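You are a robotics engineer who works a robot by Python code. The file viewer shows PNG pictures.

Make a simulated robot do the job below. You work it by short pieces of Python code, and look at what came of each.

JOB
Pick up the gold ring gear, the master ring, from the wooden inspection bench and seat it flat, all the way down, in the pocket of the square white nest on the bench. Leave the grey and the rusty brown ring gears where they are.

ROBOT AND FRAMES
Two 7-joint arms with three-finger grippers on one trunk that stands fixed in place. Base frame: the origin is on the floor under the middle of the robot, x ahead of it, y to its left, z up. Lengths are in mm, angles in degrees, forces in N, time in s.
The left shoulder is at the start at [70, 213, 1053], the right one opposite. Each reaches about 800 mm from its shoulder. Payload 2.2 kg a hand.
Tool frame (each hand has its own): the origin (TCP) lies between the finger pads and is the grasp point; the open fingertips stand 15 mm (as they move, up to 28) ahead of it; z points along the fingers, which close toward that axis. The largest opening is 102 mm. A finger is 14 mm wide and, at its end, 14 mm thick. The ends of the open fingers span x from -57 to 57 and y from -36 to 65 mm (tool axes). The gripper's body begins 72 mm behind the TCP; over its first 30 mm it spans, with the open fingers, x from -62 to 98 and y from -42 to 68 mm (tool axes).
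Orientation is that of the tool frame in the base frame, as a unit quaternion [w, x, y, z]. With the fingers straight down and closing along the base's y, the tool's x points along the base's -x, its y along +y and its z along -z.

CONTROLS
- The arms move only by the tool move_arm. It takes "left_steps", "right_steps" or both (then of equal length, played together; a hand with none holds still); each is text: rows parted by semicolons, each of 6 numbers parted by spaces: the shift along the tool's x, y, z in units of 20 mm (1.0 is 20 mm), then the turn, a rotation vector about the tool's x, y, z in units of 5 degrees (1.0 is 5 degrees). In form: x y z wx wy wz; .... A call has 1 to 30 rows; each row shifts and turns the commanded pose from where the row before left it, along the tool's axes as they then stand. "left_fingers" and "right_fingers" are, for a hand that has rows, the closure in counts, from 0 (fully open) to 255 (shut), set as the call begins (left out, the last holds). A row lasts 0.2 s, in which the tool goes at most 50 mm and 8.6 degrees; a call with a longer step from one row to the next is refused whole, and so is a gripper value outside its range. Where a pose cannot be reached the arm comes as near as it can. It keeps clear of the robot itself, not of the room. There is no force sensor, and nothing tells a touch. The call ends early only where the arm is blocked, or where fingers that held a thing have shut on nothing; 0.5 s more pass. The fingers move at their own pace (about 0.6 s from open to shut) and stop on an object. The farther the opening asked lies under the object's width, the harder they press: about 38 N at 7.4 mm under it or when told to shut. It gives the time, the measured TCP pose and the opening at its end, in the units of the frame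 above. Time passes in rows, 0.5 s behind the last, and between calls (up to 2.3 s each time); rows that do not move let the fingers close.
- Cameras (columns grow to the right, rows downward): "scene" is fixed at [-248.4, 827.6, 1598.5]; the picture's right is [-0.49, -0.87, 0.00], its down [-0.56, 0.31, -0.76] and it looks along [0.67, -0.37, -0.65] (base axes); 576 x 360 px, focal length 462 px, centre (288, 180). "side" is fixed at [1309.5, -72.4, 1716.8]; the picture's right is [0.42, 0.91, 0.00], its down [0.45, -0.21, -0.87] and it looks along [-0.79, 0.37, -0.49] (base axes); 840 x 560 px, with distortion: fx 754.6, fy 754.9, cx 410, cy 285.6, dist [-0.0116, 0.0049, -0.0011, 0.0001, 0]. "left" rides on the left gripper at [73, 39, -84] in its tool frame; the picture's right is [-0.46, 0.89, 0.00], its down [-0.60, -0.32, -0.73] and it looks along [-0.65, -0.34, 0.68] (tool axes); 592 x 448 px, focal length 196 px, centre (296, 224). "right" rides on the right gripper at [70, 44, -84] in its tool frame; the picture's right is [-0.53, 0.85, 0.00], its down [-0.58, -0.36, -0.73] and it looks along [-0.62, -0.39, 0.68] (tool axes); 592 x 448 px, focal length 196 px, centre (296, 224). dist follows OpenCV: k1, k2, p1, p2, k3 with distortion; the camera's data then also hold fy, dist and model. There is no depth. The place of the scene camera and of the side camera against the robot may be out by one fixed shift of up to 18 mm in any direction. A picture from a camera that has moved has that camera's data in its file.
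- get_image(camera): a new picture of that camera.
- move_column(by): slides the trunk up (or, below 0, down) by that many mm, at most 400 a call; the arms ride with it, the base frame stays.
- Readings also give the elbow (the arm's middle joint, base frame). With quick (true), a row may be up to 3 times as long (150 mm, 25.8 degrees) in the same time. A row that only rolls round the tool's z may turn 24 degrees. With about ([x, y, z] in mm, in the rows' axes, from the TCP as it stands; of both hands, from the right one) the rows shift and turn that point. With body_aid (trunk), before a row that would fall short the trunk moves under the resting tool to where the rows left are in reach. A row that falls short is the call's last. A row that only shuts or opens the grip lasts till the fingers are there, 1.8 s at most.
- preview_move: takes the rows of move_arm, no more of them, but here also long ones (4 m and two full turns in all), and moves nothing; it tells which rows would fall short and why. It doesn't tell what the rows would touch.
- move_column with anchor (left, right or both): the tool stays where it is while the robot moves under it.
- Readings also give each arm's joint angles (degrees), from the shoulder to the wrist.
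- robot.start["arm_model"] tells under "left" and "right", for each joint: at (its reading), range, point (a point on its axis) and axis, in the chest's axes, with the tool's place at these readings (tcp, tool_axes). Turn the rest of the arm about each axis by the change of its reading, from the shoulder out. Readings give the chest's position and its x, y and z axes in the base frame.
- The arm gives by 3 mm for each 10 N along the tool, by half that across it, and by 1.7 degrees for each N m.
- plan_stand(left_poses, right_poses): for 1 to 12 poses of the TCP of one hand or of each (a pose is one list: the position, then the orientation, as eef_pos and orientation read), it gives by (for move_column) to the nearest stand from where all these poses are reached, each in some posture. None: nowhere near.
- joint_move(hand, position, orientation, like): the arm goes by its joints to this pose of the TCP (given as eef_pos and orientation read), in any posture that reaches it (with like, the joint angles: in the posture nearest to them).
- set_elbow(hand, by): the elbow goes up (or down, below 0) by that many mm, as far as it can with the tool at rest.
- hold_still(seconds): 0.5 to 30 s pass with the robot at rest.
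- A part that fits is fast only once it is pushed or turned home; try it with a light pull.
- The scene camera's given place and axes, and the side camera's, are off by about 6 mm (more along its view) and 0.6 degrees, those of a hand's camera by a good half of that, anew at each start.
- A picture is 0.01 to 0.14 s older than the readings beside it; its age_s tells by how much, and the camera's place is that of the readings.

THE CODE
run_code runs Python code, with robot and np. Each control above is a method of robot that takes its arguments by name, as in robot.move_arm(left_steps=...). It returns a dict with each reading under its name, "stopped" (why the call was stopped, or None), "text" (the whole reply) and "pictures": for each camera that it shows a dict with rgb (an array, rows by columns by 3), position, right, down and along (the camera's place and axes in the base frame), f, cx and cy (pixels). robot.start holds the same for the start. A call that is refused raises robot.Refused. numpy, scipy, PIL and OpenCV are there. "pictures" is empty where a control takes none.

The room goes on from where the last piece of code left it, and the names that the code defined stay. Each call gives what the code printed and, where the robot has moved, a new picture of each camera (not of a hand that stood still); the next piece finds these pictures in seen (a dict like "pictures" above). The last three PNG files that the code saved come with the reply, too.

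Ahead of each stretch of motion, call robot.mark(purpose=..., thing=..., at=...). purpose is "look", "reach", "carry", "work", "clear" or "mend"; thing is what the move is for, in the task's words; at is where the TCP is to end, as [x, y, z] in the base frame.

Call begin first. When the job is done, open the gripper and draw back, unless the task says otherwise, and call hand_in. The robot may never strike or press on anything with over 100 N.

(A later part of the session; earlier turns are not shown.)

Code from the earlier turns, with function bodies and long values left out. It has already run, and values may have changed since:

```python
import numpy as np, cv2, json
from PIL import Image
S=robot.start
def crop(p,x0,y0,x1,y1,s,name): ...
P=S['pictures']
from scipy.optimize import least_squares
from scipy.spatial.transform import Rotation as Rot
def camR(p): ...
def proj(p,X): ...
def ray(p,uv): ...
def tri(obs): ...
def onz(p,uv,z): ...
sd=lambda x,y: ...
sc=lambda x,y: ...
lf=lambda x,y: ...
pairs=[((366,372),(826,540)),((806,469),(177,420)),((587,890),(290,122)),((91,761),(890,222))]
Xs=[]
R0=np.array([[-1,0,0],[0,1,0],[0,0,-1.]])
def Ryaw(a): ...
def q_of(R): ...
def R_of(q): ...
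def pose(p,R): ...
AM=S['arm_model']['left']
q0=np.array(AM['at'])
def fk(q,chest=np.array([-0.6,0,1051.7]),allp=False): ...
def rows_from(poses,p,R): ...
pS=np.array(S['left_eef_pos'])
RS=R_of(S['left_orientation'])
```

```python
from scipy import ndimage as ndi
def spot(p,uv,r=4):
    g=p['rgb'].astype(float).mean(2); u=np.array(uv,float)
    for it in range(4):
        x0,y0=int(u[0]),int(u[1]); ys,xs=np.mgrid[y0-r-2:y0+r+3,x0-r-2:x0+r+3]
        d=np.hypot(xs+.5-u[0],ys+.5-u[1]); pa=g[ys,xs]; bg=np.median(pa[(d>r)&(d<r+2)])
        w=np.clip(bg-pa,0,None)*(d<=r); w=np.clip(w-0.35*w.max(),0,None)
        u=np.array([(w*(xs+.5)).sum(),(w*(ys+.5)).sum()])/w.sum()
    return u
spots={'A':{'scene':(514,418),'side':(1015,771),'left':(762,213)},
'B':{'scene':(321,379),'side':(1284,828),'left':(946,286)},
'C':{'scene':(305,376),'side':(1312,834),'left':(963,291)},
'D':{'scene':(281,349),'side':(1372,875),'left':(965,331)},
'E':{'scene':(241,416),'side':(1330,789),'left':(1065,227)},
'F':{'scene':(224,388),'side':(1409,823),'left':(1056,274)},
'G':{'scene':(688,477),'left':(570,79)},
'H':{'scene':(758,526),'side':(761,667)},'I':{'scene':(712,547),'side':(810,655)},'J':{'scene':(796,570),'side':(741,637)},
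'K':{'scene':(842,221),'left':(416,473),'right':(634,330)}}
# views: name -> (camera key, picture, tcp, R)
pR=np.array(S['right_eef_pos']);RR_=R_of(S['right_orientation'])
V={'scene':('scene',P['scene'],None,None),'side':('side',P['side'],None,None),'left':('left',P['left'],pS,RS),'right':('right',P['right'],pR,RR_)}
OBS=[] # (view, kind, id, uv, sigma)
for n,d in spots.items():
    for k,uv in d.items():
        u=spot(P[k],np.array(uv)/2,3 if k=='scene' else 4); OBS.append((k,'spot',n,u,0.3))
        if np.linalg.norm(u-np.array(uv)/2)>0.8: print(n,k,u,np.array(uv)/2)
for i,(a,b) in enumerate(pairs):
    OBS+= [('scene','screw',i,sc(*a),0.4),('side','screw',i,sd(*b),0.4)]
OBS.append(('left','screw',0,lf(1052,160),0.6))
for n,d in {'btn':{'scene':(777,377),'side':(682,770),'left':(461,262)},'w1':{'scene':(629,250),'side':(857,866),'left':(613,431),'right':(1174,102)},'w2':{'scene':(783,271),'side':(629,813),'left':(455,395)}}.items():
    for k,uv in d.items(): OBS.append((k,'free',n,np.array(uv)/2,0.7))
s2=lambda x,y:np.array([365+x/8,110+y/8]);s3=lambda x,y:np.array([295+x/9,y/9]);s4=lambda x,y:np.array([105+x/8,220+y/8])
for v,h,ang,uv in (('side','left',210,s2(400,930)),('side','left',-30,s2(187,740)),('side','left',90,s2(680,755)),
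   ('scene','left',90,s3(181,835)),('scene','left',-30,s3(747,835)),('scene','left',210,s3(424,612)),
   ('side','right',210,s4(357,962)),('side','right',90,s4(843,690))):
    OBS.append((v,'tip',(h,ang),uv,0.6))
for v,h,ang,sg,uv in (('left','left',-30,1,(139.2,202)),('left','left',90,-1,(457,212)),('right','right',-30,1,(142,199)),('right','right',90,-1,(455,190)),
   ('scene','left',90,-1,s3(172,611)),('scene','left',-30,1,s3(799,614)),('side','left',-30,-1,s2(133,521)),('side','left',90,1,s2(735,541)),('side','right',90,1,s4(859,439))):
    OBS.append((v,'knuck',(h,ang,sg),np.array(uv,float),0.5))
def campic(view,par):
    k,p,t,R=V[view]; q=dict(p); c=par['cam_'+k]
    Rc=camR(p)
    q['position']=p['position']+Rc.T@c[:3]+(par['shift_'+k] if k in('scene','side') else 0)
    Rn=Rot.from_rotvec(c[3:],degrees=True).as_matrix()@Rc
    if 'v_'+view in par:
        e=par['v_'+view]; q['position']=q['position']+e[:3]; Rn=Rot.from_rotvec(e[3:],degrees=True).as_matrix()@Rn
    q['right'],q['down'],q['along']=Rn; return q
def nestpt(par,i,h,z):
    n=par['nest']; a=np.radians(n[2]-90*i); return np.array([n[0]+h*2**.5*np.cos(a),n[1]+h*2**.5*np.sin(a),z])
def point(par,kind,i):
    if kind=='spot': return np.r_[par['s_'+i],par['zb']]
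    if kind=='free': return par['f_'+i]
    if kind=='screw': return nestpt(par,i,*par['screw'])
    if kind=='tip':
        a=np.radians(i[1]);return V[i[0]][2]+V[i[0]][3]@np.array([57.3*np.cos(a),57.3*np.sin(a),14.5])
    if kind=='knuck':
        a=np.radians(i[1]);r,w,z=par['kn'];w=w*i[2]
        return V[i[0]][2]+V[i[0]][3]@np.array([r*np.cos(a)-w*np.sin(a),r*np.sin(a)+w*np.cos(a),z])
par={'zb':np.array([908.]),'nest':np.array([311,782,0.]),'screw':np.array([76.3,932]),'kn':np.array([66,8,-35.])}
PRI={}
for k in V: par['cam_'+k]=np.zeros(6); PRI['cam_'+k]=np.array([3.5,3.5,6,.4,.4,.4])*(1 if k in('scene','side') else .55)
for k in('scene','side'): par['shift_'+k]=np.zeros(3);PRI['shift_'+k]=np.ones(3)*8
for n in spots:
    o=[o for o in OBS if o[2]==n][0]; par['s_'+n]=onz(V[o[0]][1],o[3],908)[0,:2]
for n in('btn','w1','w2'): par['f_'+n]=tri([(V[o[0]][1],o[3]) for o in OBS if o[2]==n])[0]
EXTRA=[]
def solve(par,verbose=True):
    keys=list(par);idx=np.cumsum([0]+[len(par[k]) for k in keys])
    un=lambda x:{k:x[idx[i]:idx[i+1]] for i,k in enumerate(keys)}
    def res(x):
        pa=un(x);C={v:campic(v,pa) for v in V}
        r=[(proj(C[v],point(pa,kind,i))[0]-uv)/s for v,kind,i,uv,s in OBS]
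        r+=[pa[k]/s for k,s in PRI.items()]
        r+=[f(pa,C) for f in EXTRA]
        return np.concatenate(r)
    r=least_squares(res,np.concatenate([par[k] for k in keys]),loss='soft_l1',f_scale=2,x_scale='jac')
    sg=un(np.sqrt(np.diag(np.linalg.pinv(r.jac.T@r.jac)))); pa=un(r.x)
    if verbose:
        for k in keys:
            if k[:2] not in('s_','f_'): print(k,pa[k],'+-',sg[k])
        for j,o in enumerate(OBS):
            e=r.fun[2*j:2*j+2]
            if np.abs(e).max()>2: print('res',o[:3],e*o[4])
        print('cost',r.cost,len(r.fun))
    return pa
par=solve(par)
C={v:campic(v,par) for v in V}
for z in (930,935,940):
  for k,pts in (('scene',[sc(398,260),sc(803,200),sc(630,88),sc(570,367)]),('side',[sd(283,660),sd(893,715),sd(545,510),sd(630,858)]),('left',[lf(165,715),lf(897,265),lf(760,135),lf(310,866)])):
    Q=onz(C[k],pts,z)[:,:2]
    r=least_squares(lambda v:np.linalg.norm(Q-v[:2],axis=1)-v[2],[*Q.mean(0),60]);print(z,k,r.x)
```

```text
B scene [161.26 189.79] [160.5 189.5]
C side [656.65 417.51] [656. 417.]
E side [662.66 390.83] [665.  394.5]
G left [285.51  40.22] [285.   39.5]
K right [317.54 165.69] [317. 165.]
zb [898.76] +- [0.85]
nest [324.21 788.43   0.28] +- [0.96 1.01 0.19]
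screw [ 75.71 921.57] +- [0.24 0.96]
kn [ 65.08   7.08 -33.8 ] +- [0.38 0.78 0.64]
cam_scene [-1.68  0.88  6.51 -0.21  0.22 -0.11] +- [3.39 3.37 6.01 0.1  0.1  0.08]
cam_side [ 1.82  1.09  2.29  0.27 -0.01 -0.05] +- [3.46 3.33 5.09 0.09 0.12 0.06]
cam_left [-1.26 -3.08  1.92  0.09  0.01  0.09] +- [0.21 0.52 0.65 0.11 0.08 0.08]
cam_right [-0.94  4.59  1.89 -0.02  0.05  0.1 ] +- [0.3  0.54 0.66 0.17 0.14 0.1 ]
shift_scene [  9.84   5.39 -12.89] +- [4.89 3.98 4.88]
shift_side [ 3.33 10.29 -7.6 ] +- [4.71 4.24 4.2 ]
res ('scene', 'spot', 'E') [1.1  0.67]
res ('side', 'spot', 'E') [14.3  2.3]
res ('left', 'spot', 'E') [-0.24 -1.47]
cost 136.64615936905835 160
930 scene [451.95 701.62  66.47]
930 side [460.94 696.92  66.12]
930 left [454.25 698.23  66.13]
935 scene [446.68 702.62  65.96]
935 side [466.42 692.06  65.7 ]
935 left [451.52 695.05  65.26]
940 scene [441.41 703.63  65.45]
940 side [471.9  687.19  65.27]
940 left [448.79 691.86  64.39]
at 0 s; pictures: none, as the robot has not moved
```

```python
OBS=[o for o in OBS if not(o[0]=='side' and o[2]=='E')]
par=solve(par)
C={v:campic(v,par) for v in V}
def circ(c,r,z,n=120):
    a=np.linspace(0,2*np.pi,n);return np.c_[c[0]+r*np.cos(a),c[1]+r*np.sin(a),np.full(n,z)]
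def sq(par,h,z): return np.array([nestpt(par,i,h,z) for i in range(5)])
def overlay(p,box,s,curves,name):
    x0,y0,x1,y1=box
    im=np.array(Image.fromarray(p['rgb']).crop(box).resize(((x1-x0)*s,(y1-y0)*s),Image.BICUBIC))
    for X,col in curves:
        uv=(proj(p,X)-[x0,y0])*s-0.5; cv2.polylines(im,[np.round(uv*16).astype(np.int32)],False,col,1,cv2.LINE_AA,4)
    Image.fromarray(im).save(name)
# pocket inner top corners
for a,b in (((373,397),(806,522)),((779,487),(209,421)),((577,872),(310,143)),((127,753),(861,235))):
    print('inner',tri([(C['scene'],sc(*a)),(C['side'],sd(*b))]))
for a,b in (((360,360),(851,558)),((832,467),(147,434)),((603,917),(275,114)),((68,778),(911,223))):
    print('outer',tri([(C['scene'],sc(*a)),(C['side'],sd(*b))]))
def zat(p,uv,xy):
    d=ray(p,uv)[0]; t=np.dot(np.array(xy)-p['position'][:2],d[:2])/np.dot(d[:2],d[:2]); return p['position']+t*d
print('floor',zat(C['side'],sd(306,190),nestpt(par,2,69.5,0)[:2]),zat(C['side'],sd(856,279),nestpt(par,3,69.5,0)[:2]))
print('foot',zat(C['side'],sd(147,503),nestpt(par,1,81.5,0)[:2]))
for z in (922,924,926):
  for k,pts in (('scene',[sc(398,260),sc(803,200),sc(630,88),sc(570,367)]),('side',[sd(283,660),sd(893,715),sd(545,510),sd(630,858)]),('left',[lf(165,715),lf(897,265),lf(760,135),lf(310,866)])):
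    Q=onz(C[k],pts,z)[:,:2]
    r=least_squares(lambda v:np.linalg.norm(Q-v[:2],axis=1)-v[2],[*Q.mean(0),60]);print(z,k,r.x)
zb=par['zb'][0];rc=(456.5,701)
cur=[(circ(rc,67,zb+26),(255,0,0)),(circ(rc,67,zb),(0,0,255)),(circ(rc,50,zb+26),(0,255,0)),(circ(rc,50,zb),(0,255,255)),(sq(par,69.5,zb+20),(255,0,0)),(sq(par,81.5,zb+20),(255,0,0)),(sq(par,69.5,zb+6),(0,0,255)),(sq(par,81.5,zb),(0,255,0))]
overlay(C['side'],(520,275,660,405),8,cur,'a.png');overlay(C['scene'],(80,180,240,350),6,cur,'b.png');overlay(C['left'],(420,0,592,140),7,cur,'c.png')
```

```text
zb [898.56] +- [0.85]
nest [324.03 788.95   0.27] +- [0.96 1.   0.19]
screw [ 75.78 921.67] +- [0.24 0.95]
kn [ 65.15   7.09 -33.87] +- [0.38 0.77 0.63]
cam_scene [-1.66  0.87  6.21 -0.19  0.24 -0.14] +- [3.38 3.36 5.91 0.1  0.1  0.08]
cam_side [ 1.81  1.11  2.28  0.26 -0.01 -0.02] +- [3.46 3.33 5.09 0.09 0.12 0.06]
cam_left [-1.3  -3.    1.77  0.05 -0.01  0.05] +- [0.21 0.52 0.64 0.1  0.08 0.08]
cam_right [-0.95  4.67  1.75 -0.07  0.05  0.11] +- [0.3  0.54 0.65 0.17 0.14 0.1 ]
shift_scene [  9.41   5.41 -12.3 ] +- [4.83 3.97 4.82]
shift_side [ 3.39 10.15 -7.73] +- [4.72 4.23 4.21]
cost 18.194552856098525 158
inner (array([421.51, 790.71, 920.22]), [array([-0.3, -0.1]), array([-0.3,  0.1])])
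inner (array([324.45, 691.03, 918.99]), [array([-0.1, -0. ]), array([-0.1,  0. ])])
inner (array([225.32, 788.9 , 919.11]), [array([-0.1, -0. ]), array([-0.1,  0. ])])
inner (array([323.37, 887.34, 919.68]), [array([-0.1, -0. ]), array([-0.1,  0. ])])
outer (array([438.57, 789.99, 920.86]), [array([-0.2, -0.1]), array([-0.2,  0.1])])
outer (array([323.52, 673.88, 919.48]), [array([-0.1, -0. ]), array([-0.1,  0. ])])
outer (array([209.23, 788.01, 919.35]), [array([-0.7, -0.1]), array([-0.6,  0.1])])
outer (array([323.37, 903.45, 919.11]), [array([0., 0.]), array([ 0., -0.])])
floor [226.12 788.98 905.45] [324.01 887.69 907.  ]
foot [325.38 674.78 900.64]
922 scene [460.43 700.55  67.34]
922 side [451.95 705.09  66.84]
922 left [458.69 703.85  67.6 ]
924 scene [458.32 700.95  67.14]
924 side [454.14 703.14  66.67]
924 left [457.6  702.58  67.25]
926 scene [456.21 701.35  66.93]
926 side [456.33 701.19  66.49]
926 left [456.51 701.3   66.9 ]
at 0 s; pictures: a.png, b.png, c.png
```

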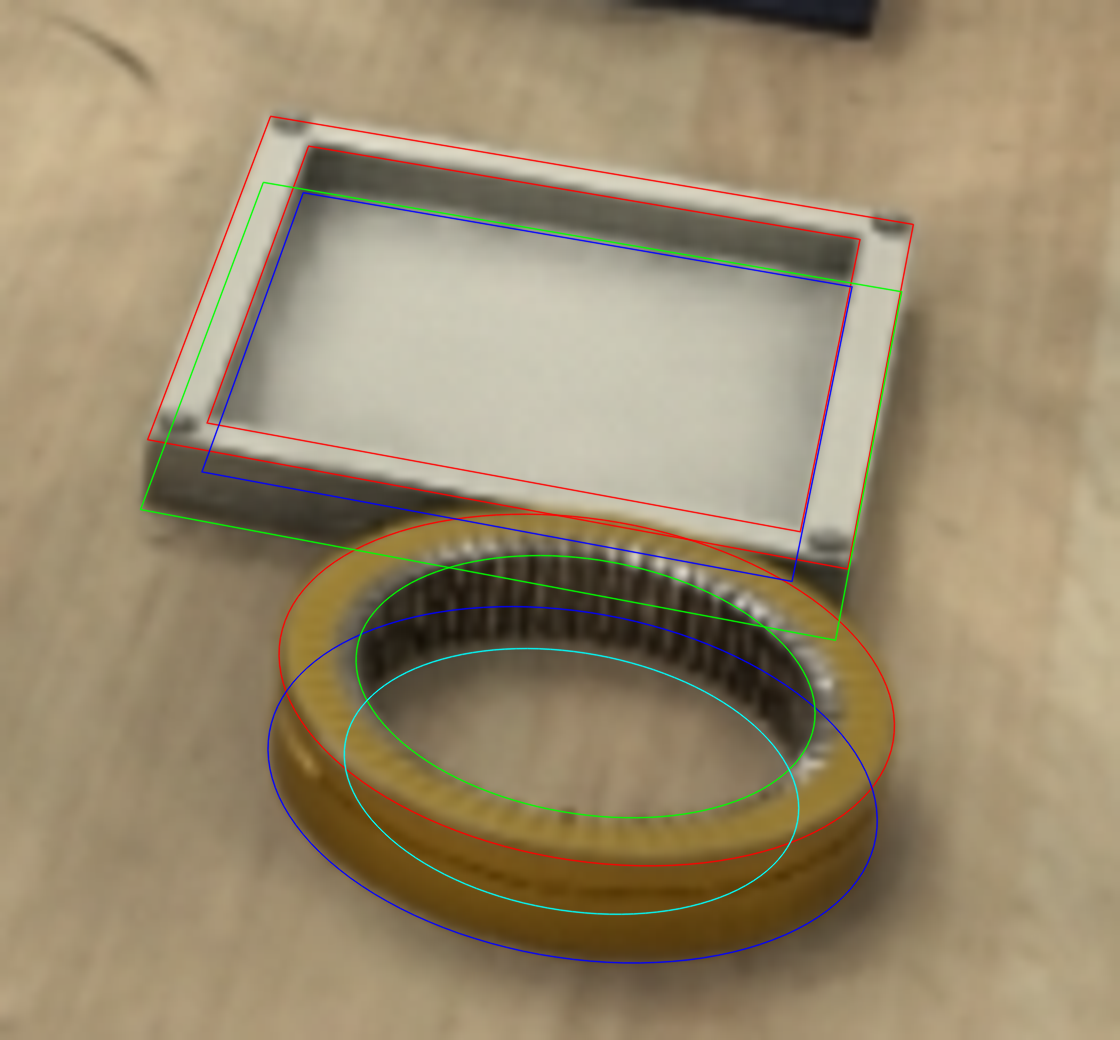

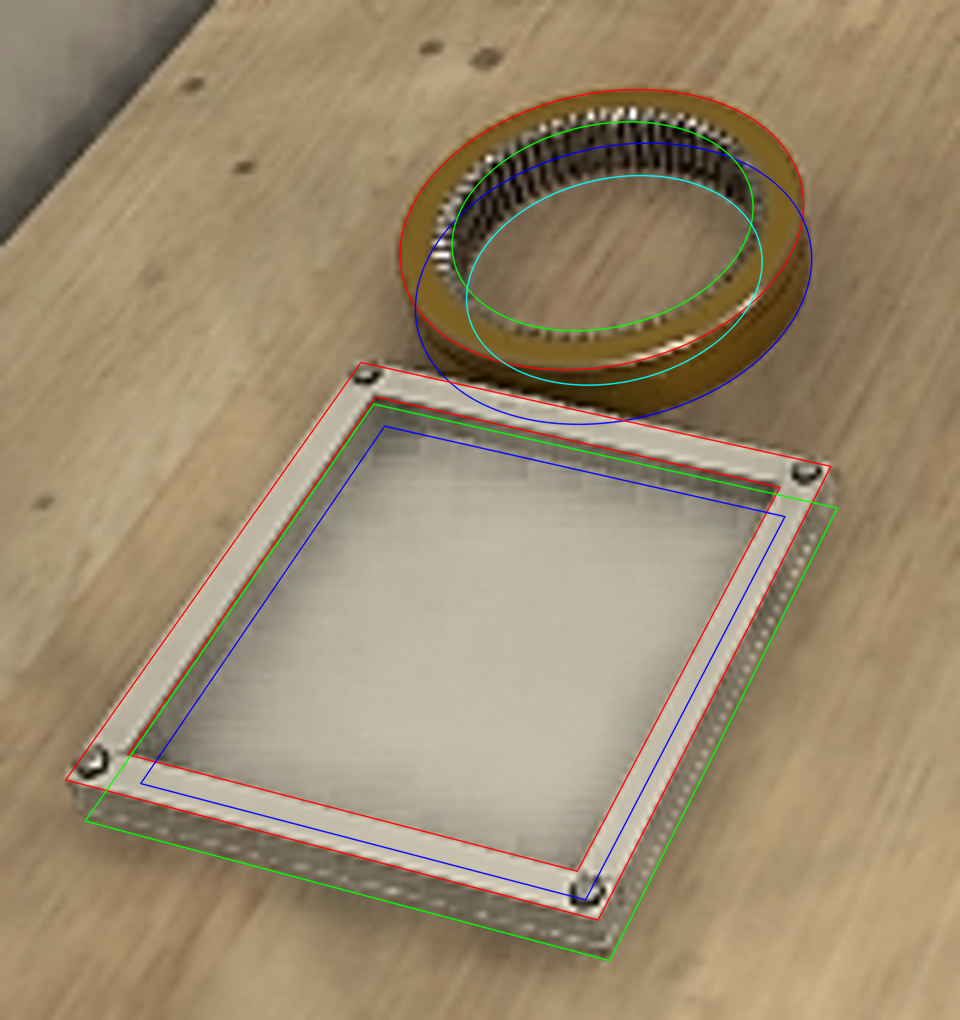

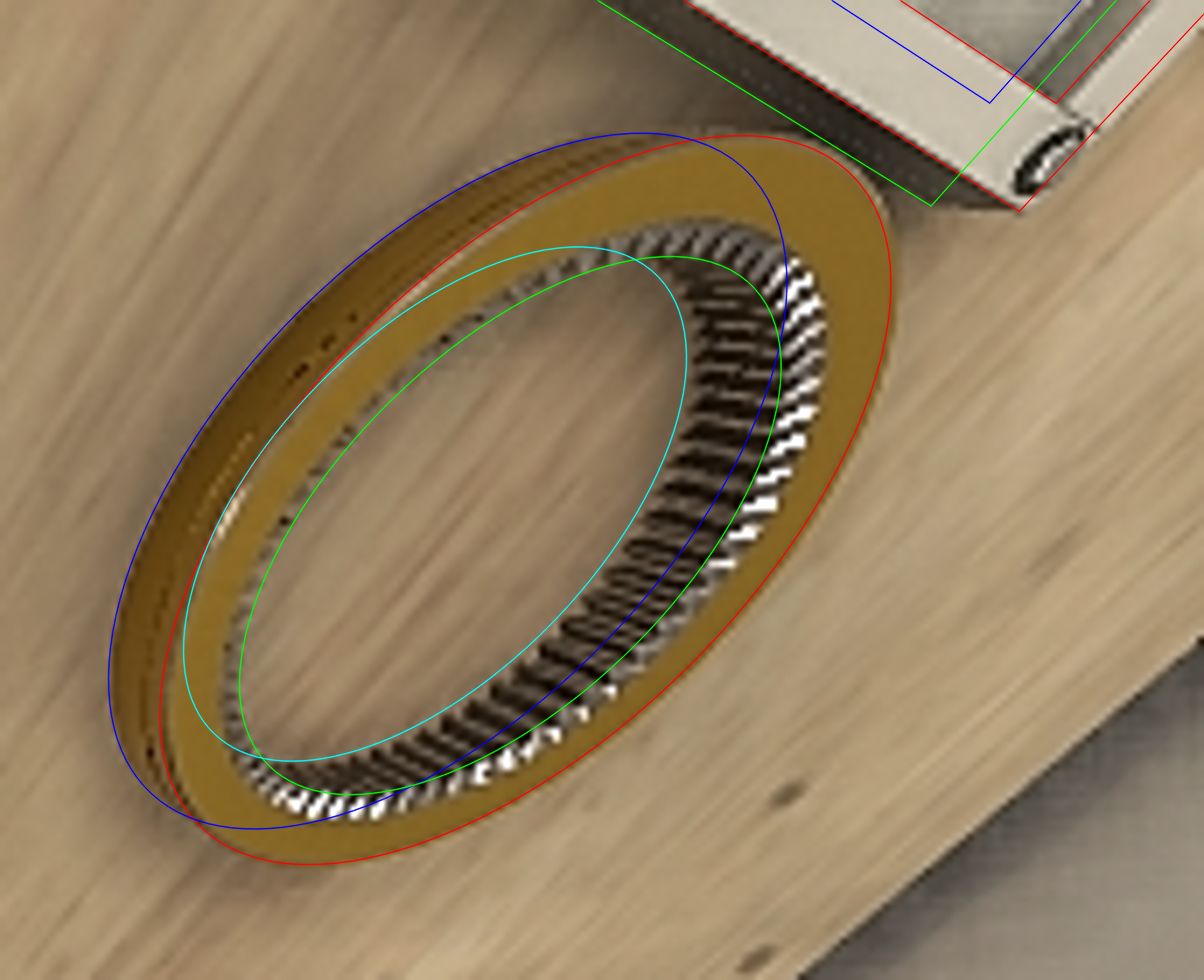

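```python
from scipy.spatial.transform import Slerp
def uvec(psi): return np.array([np.cos(np.radians(psi)),np.sin(np.radians(psi)),0])
def Rg(psi,lean): return Rot.from_rotvec(np.cross(uvec(psi),[0,0,1])*np.radians(lean)).as_matrix()@Ryaw(psi-30)
def ease(n): return (1-np.cos(np.pi*np.arange(1,n+1)/n))/2
def bez(ctrl,t):
    c=[np.array(x,float) for x in ctrl]
    while len(c)>1: c=[a*(1-t)+b*t for a,b in zip(c,c[1:])]
    return c[0]
def path(ctrl,Ra,Rb,n):
    sl=Slerp([0,1],Rot.from_matrix([Ra,Rb])); return [(bez(ctrl,t),sl(min(t,1)).as_matrix()) for t in ease(n)]
def cur(r): return np.array(r['left_eef_pos']),R_of(r['left_orientation'])
rc=np.array([456.4,701.3,0]); PSI=53; LEAN=3.5
pre=rc-45*uvec(PSI)+[0,0,985]
robot.mark(purpose='reach',thing='gold ring gear',at=pre.tolist())
r=robot.move_column(by=110,anchor='left'); print(r['text'])
p,R=cur(r)
rows=rows_from(path([p,pre+[-15,-35,90],pre],R,Rg(PSI,LEAN),15),p,R)
pv=robot.preview_move(left_steps=rows);print(pv['text'])
if r['stopped'] is None and 'every row' in pv['text']:
    r=robot.move_arm(left_steps=rows,left_fingers=112);print(r['text']);print(pre,q_of(Rg(PSI,LEAN)))
```

```text
clock: 2.2
left_eef_pos: [320.4, 420.5, 1225.8]
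left_orientation: [0.001, -0.001, 1.0, 0.0]
left_width: 100.1
left_joint angles: [13.6, 134.4, 1.0, 97.1, 135.5, -99.3, 6.0]
left_elbow: [48.0, 428.8, 1376.2]
right_eef_pos: [413.8, 7.1, 1304.9]
right_orientation: [0.0, 0.0, 1.0, 0.0]
right_width: 99.7
right_joint angles: [136.9, 2.2, -91.8, 55.0, -49.1, 115.1, -118.5]
right_elbow: [276.1, -195.0, 1382.9]
trunk travel left (down, up): [-700.0, 240.0]
chest position: [-0.5, 0.0, 1162.2]
chest axes: [[1.0, 0.0, 0.0], [0.0, 1.0, 0.0], [0.0, 0.0, 1.0]]
every row is in reach
clock: 5.6
left_eef_pos: [429.3, 667.4, 985.0]
left_orientation: [0.023, -0.2, 0.979, 0.022]
left_width: 55.3
left_joint angles: [-54.7, 119.9, 15.2, 38.7, 133.5, -75.9, -14.0]
left_elbow: [213.4, 471.4, 1234.9]
right_eef_pos: [413.9, 7.0, 1305.2]
right_orientation: [0.0, 0.0, 1.0, 0.0]
right_width: 99.7
right_joint angles: [136.9, 2.2, -91.8, 54.8, -49.1, 115.2, -118.6]
right_elbow: [276.1, -195.0, 1382.9]
left joints allow a turn about the tool's z of: [160.0, -190.0]
trunk travel left (down, up): [-700.0, 240.0]
chest position: [-0.5, 0.1, 1161.9]
chest axes: [[1.0, 0.0, 0.0], [0.0, 1.0, -0.0001], [0.0, 0.0001, 1.0]]
[429.32 665.36 985.  ] [0.0228719941728872, -0.19927494738571938, 0.979467658759263, 0.020235431095529624]
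at 6 s; pictures: scene, right, left, side
```

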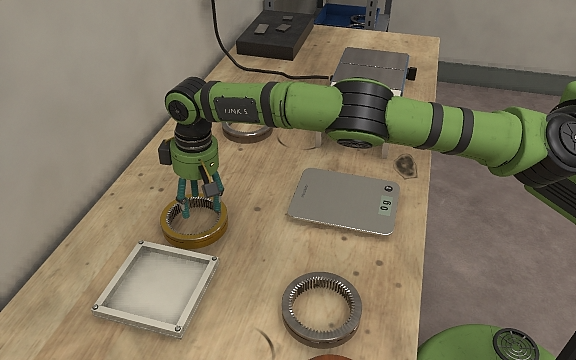

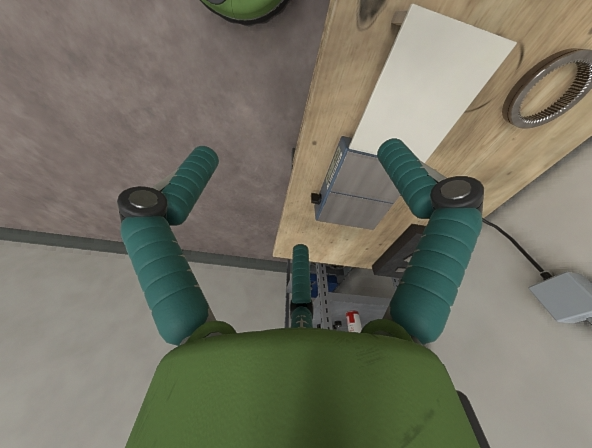

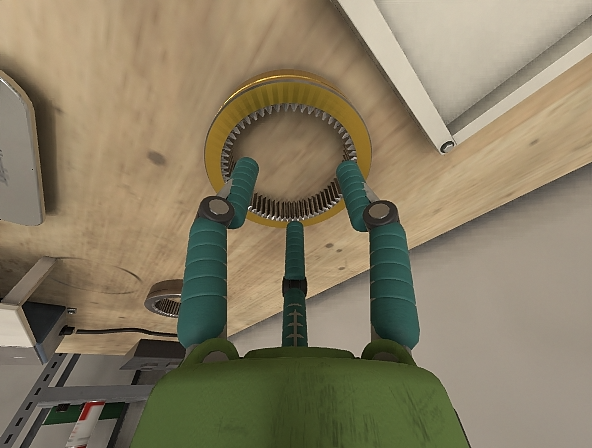

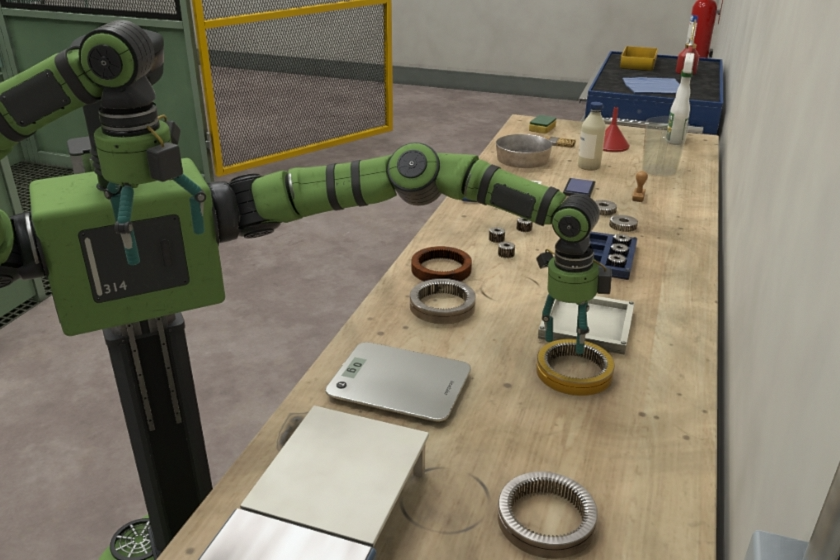

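```python
r1=r; P1=dict(seen); p1,R1=cur(r1)
G={k:robot.get_image(camera=k) for k in('scene','side','left')}
print(G['left']['text'])
for k in G:
    a=G[k]['pictures'][k]['rgb'].astype(float);b=P1[k]['rgb'].astype(float);d=ndi.gaussian_filter(np.abs(a-b).mean(2),2);print(k,d.mean(),d.max())
print(P1['left']['position'],R1.T@(P1['left']['position']-p1),RS.T@(P['left']['position']-pS))
print(camR(P1['left'])@R1*100,camR(P['left'])@RS*100)
print('fk',fk(r1['left_joint angles'],np.array(r1['chest position']))[0],p1)
crop(P1['side'],520,275,660,405,8,'a.png')
crop(P1['scene'],80,160,240,350,6,'b.png')
crop(P1['left'],180,50,480,260,5,'c.png')
```

```text
taken
scene 1.789718364197531 87.04360248846176
side 1.4503479308390024 106.06431180082524
left 11.645488959942087 111.14196519812182
[ 345.3  668.9 1067.2] [ 72.17  37.16 -85.  ] [ 71.85  38.74 -85.84]
[[-46.7   88.43   0.03]
 [-60.43 -31.89 -73.02]
 [-64.56 -34.12  68.32]] [[-46.6   88.48  -0.11]
 [-60.45 -31.93 -72.98]
 [-64.61 -33.94  68.36]]
fk [429.28 666.65 985.13] [429.3 667.4 985. ]
at 6 s; pictures: a.png, b.png, c.png
```

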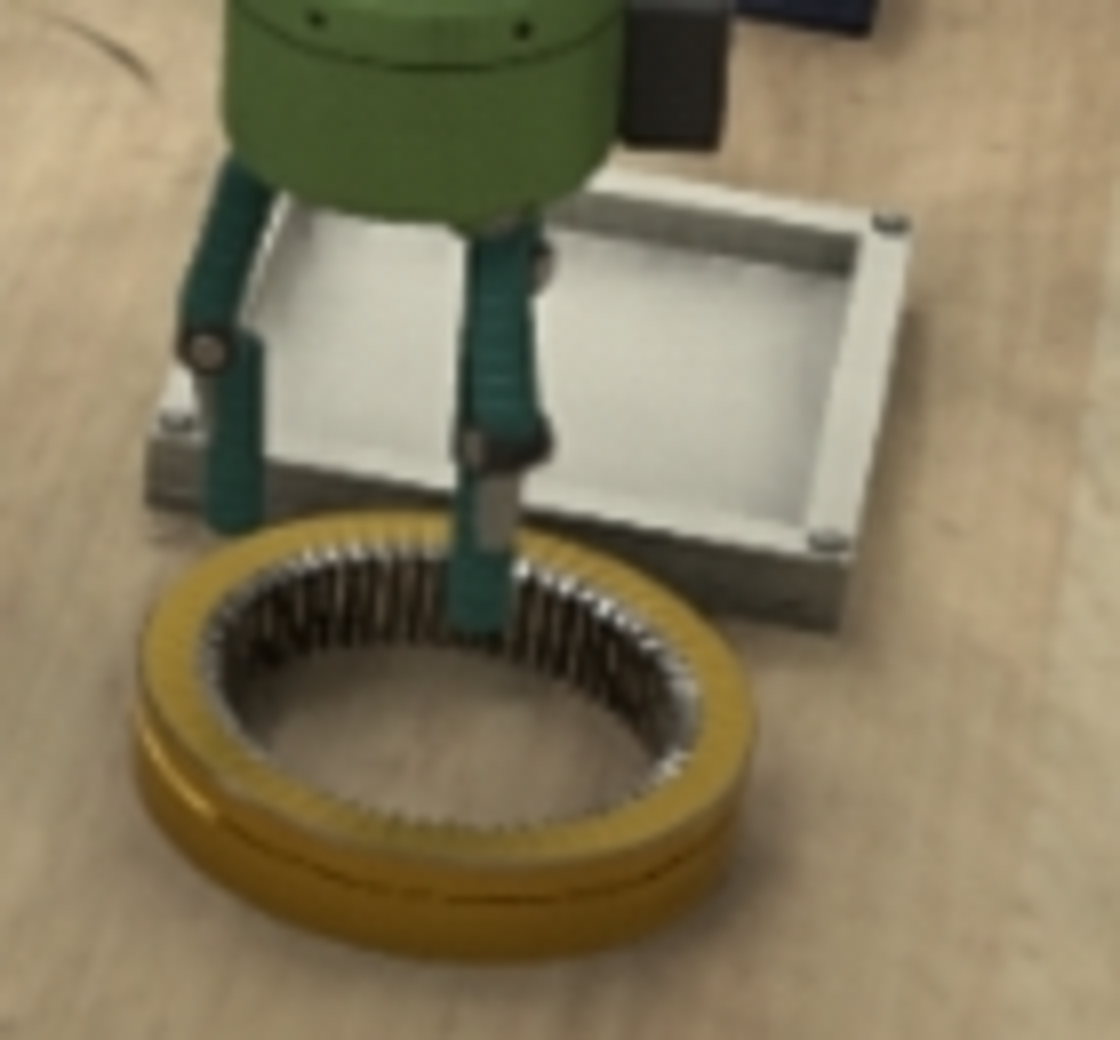

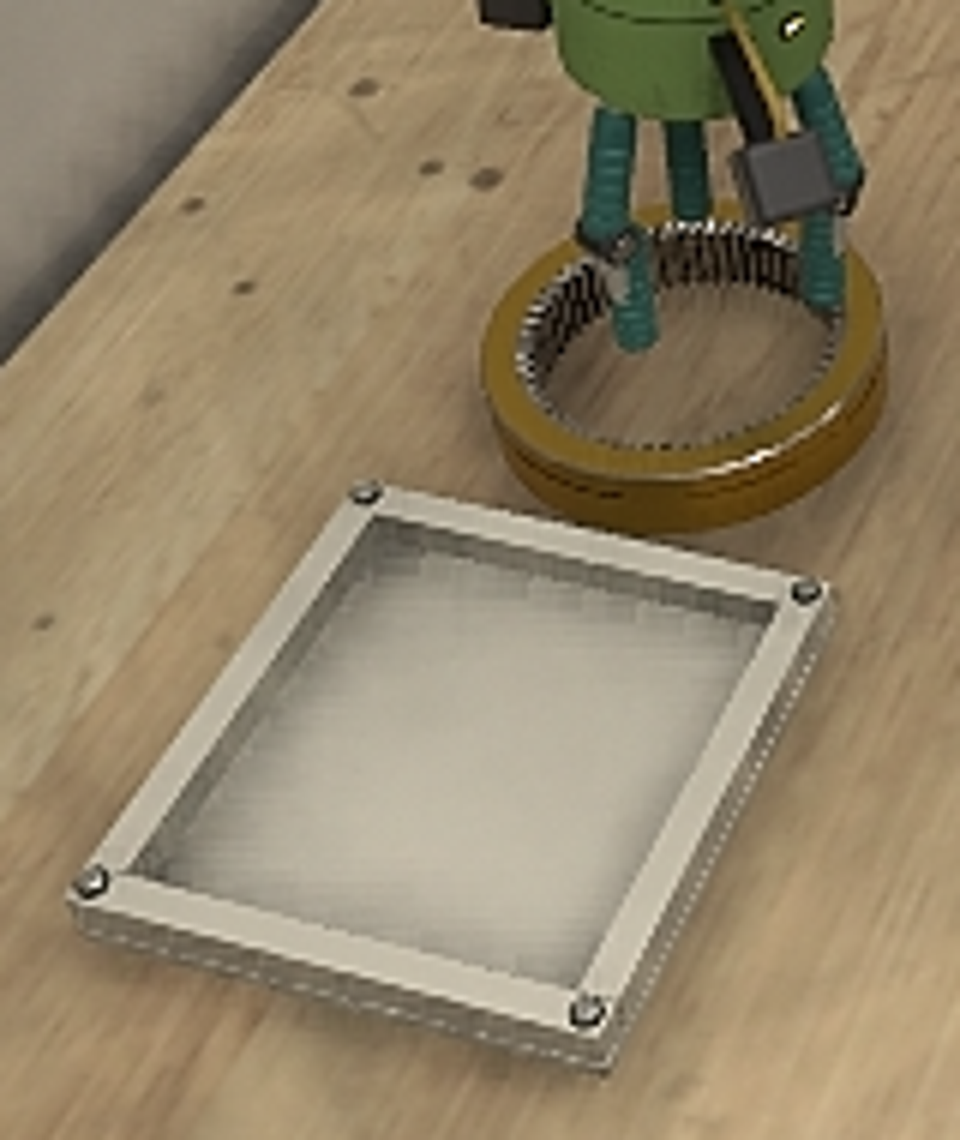

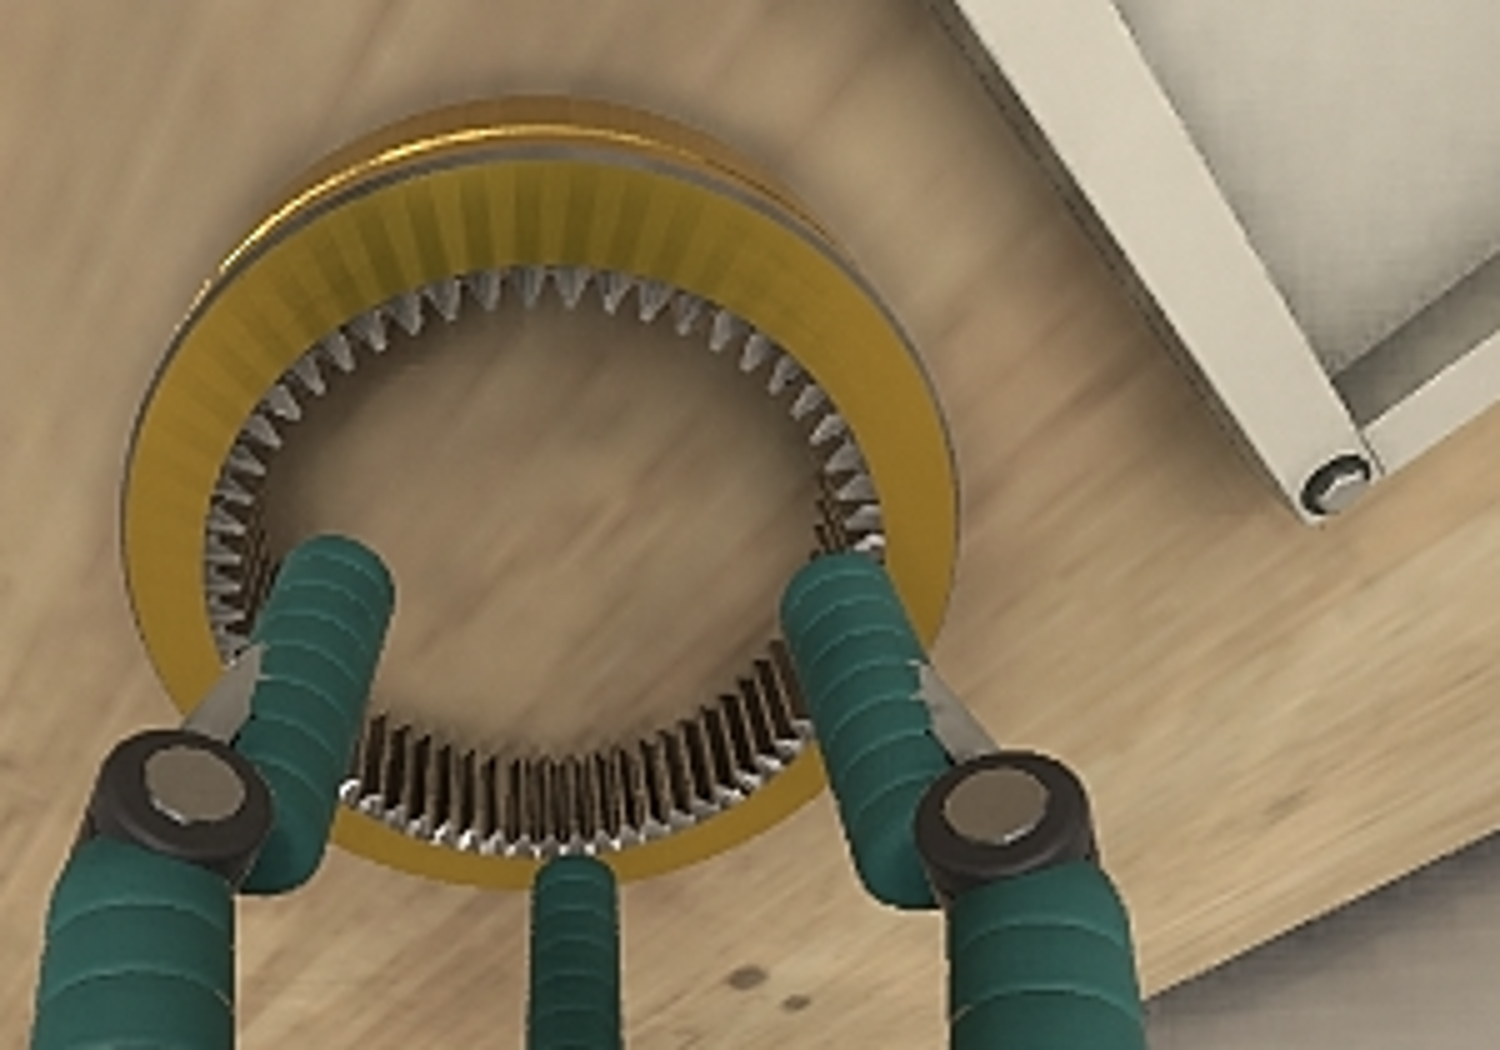

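```python
G2={k:robot.get_image(camera=k) for k in('scene','side','left')}
print({k:v for k,v in G2['left'].items() if k!='pictures'})
for k,n in zip(G,'abc'):
    a=G[k]['pictures'][k]['rgb'];b=P1[k]['rgb'];c=G2[k]['pictures'][k]['rgb']
    print(k,G[k]['pictures'][k]['position'],P1[k]['position'],np.abs(a.astype(float)-c).mean())
    Image.fromarray(np.vstack([np.hstack([b,a]),np.hstack([c,cv2.absdiff(a,b)])])).save(n+'.png')
```

```text
{'stopped': None, 'text': 'taken', 'taken': ''}
scene [-248.4  827.6 1598.5] [-248.4  827.6 1598.5] 0.8098202803497943
side [1309.5  -72.4 1716.8] [1309.5  -72.4 1716.8] 0.8008786848072562
left [ 345.4  669.  1067.1] [ 345.3  668.9 1067.2] 5.0141582709942085
at 6 s; pictures: a.png, b.png, c.png
```

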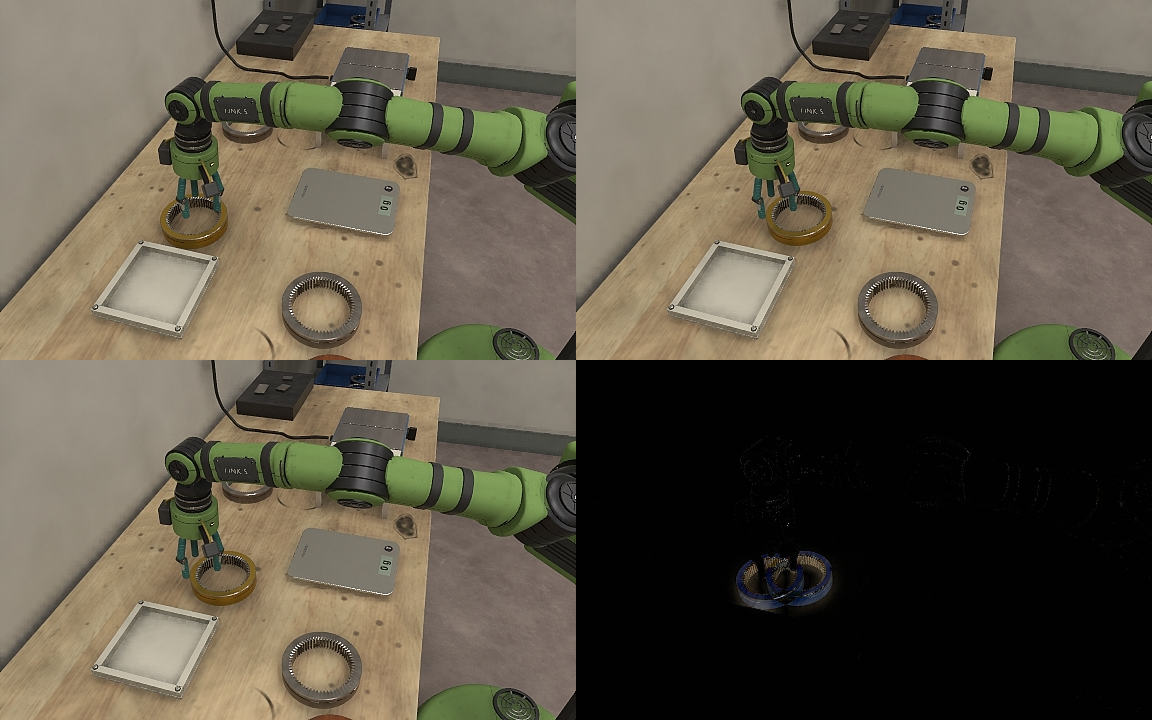

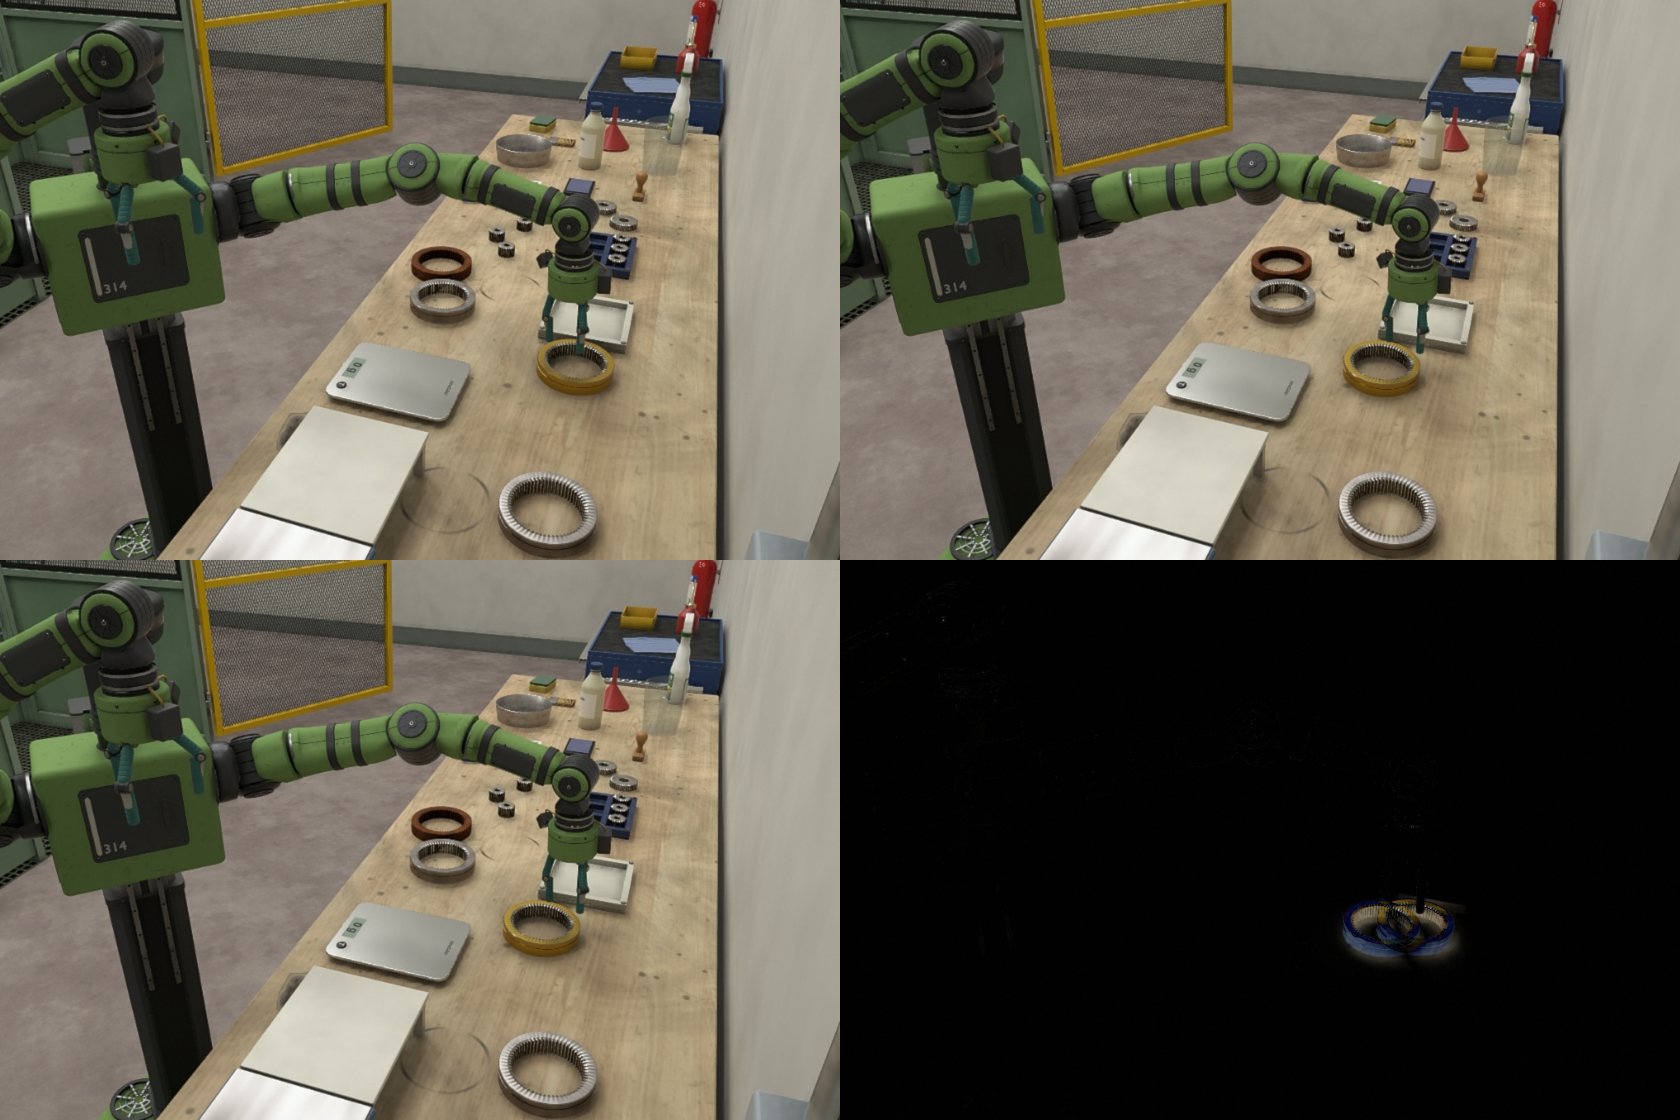

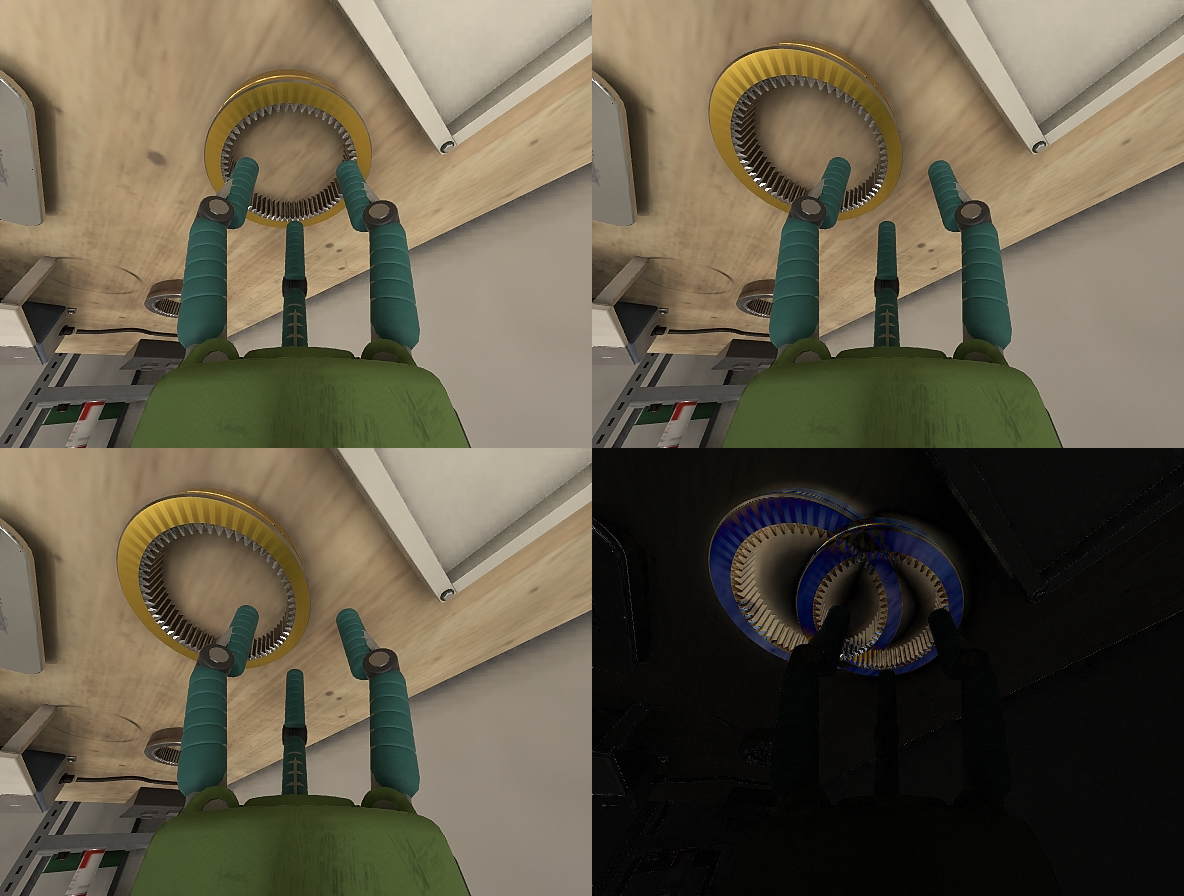

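```python
P2={k:robot.get_image(camera=k)['pictures'][k] for k in('scene','side','left')}
print([ndi.gaussian_filter(np.abs(P2[k]['rgb'].astype(float)-G2[k]['pictures'][k]['rgb']).mean(2),2).max() for k in ('scene','side')])
crop(P2['side'],495,275,645,405,8,'a.png')
crop(P2['scene'],150,160,270,260,9,'b.png')
crop(P2['left'],100,0,592,270,3,'c.png')
```

```text
[np.float64(1.239318296400032), np.float64(1.2264760102431012)]
at 6 s; pictures: a.png, b.png, c.png
```

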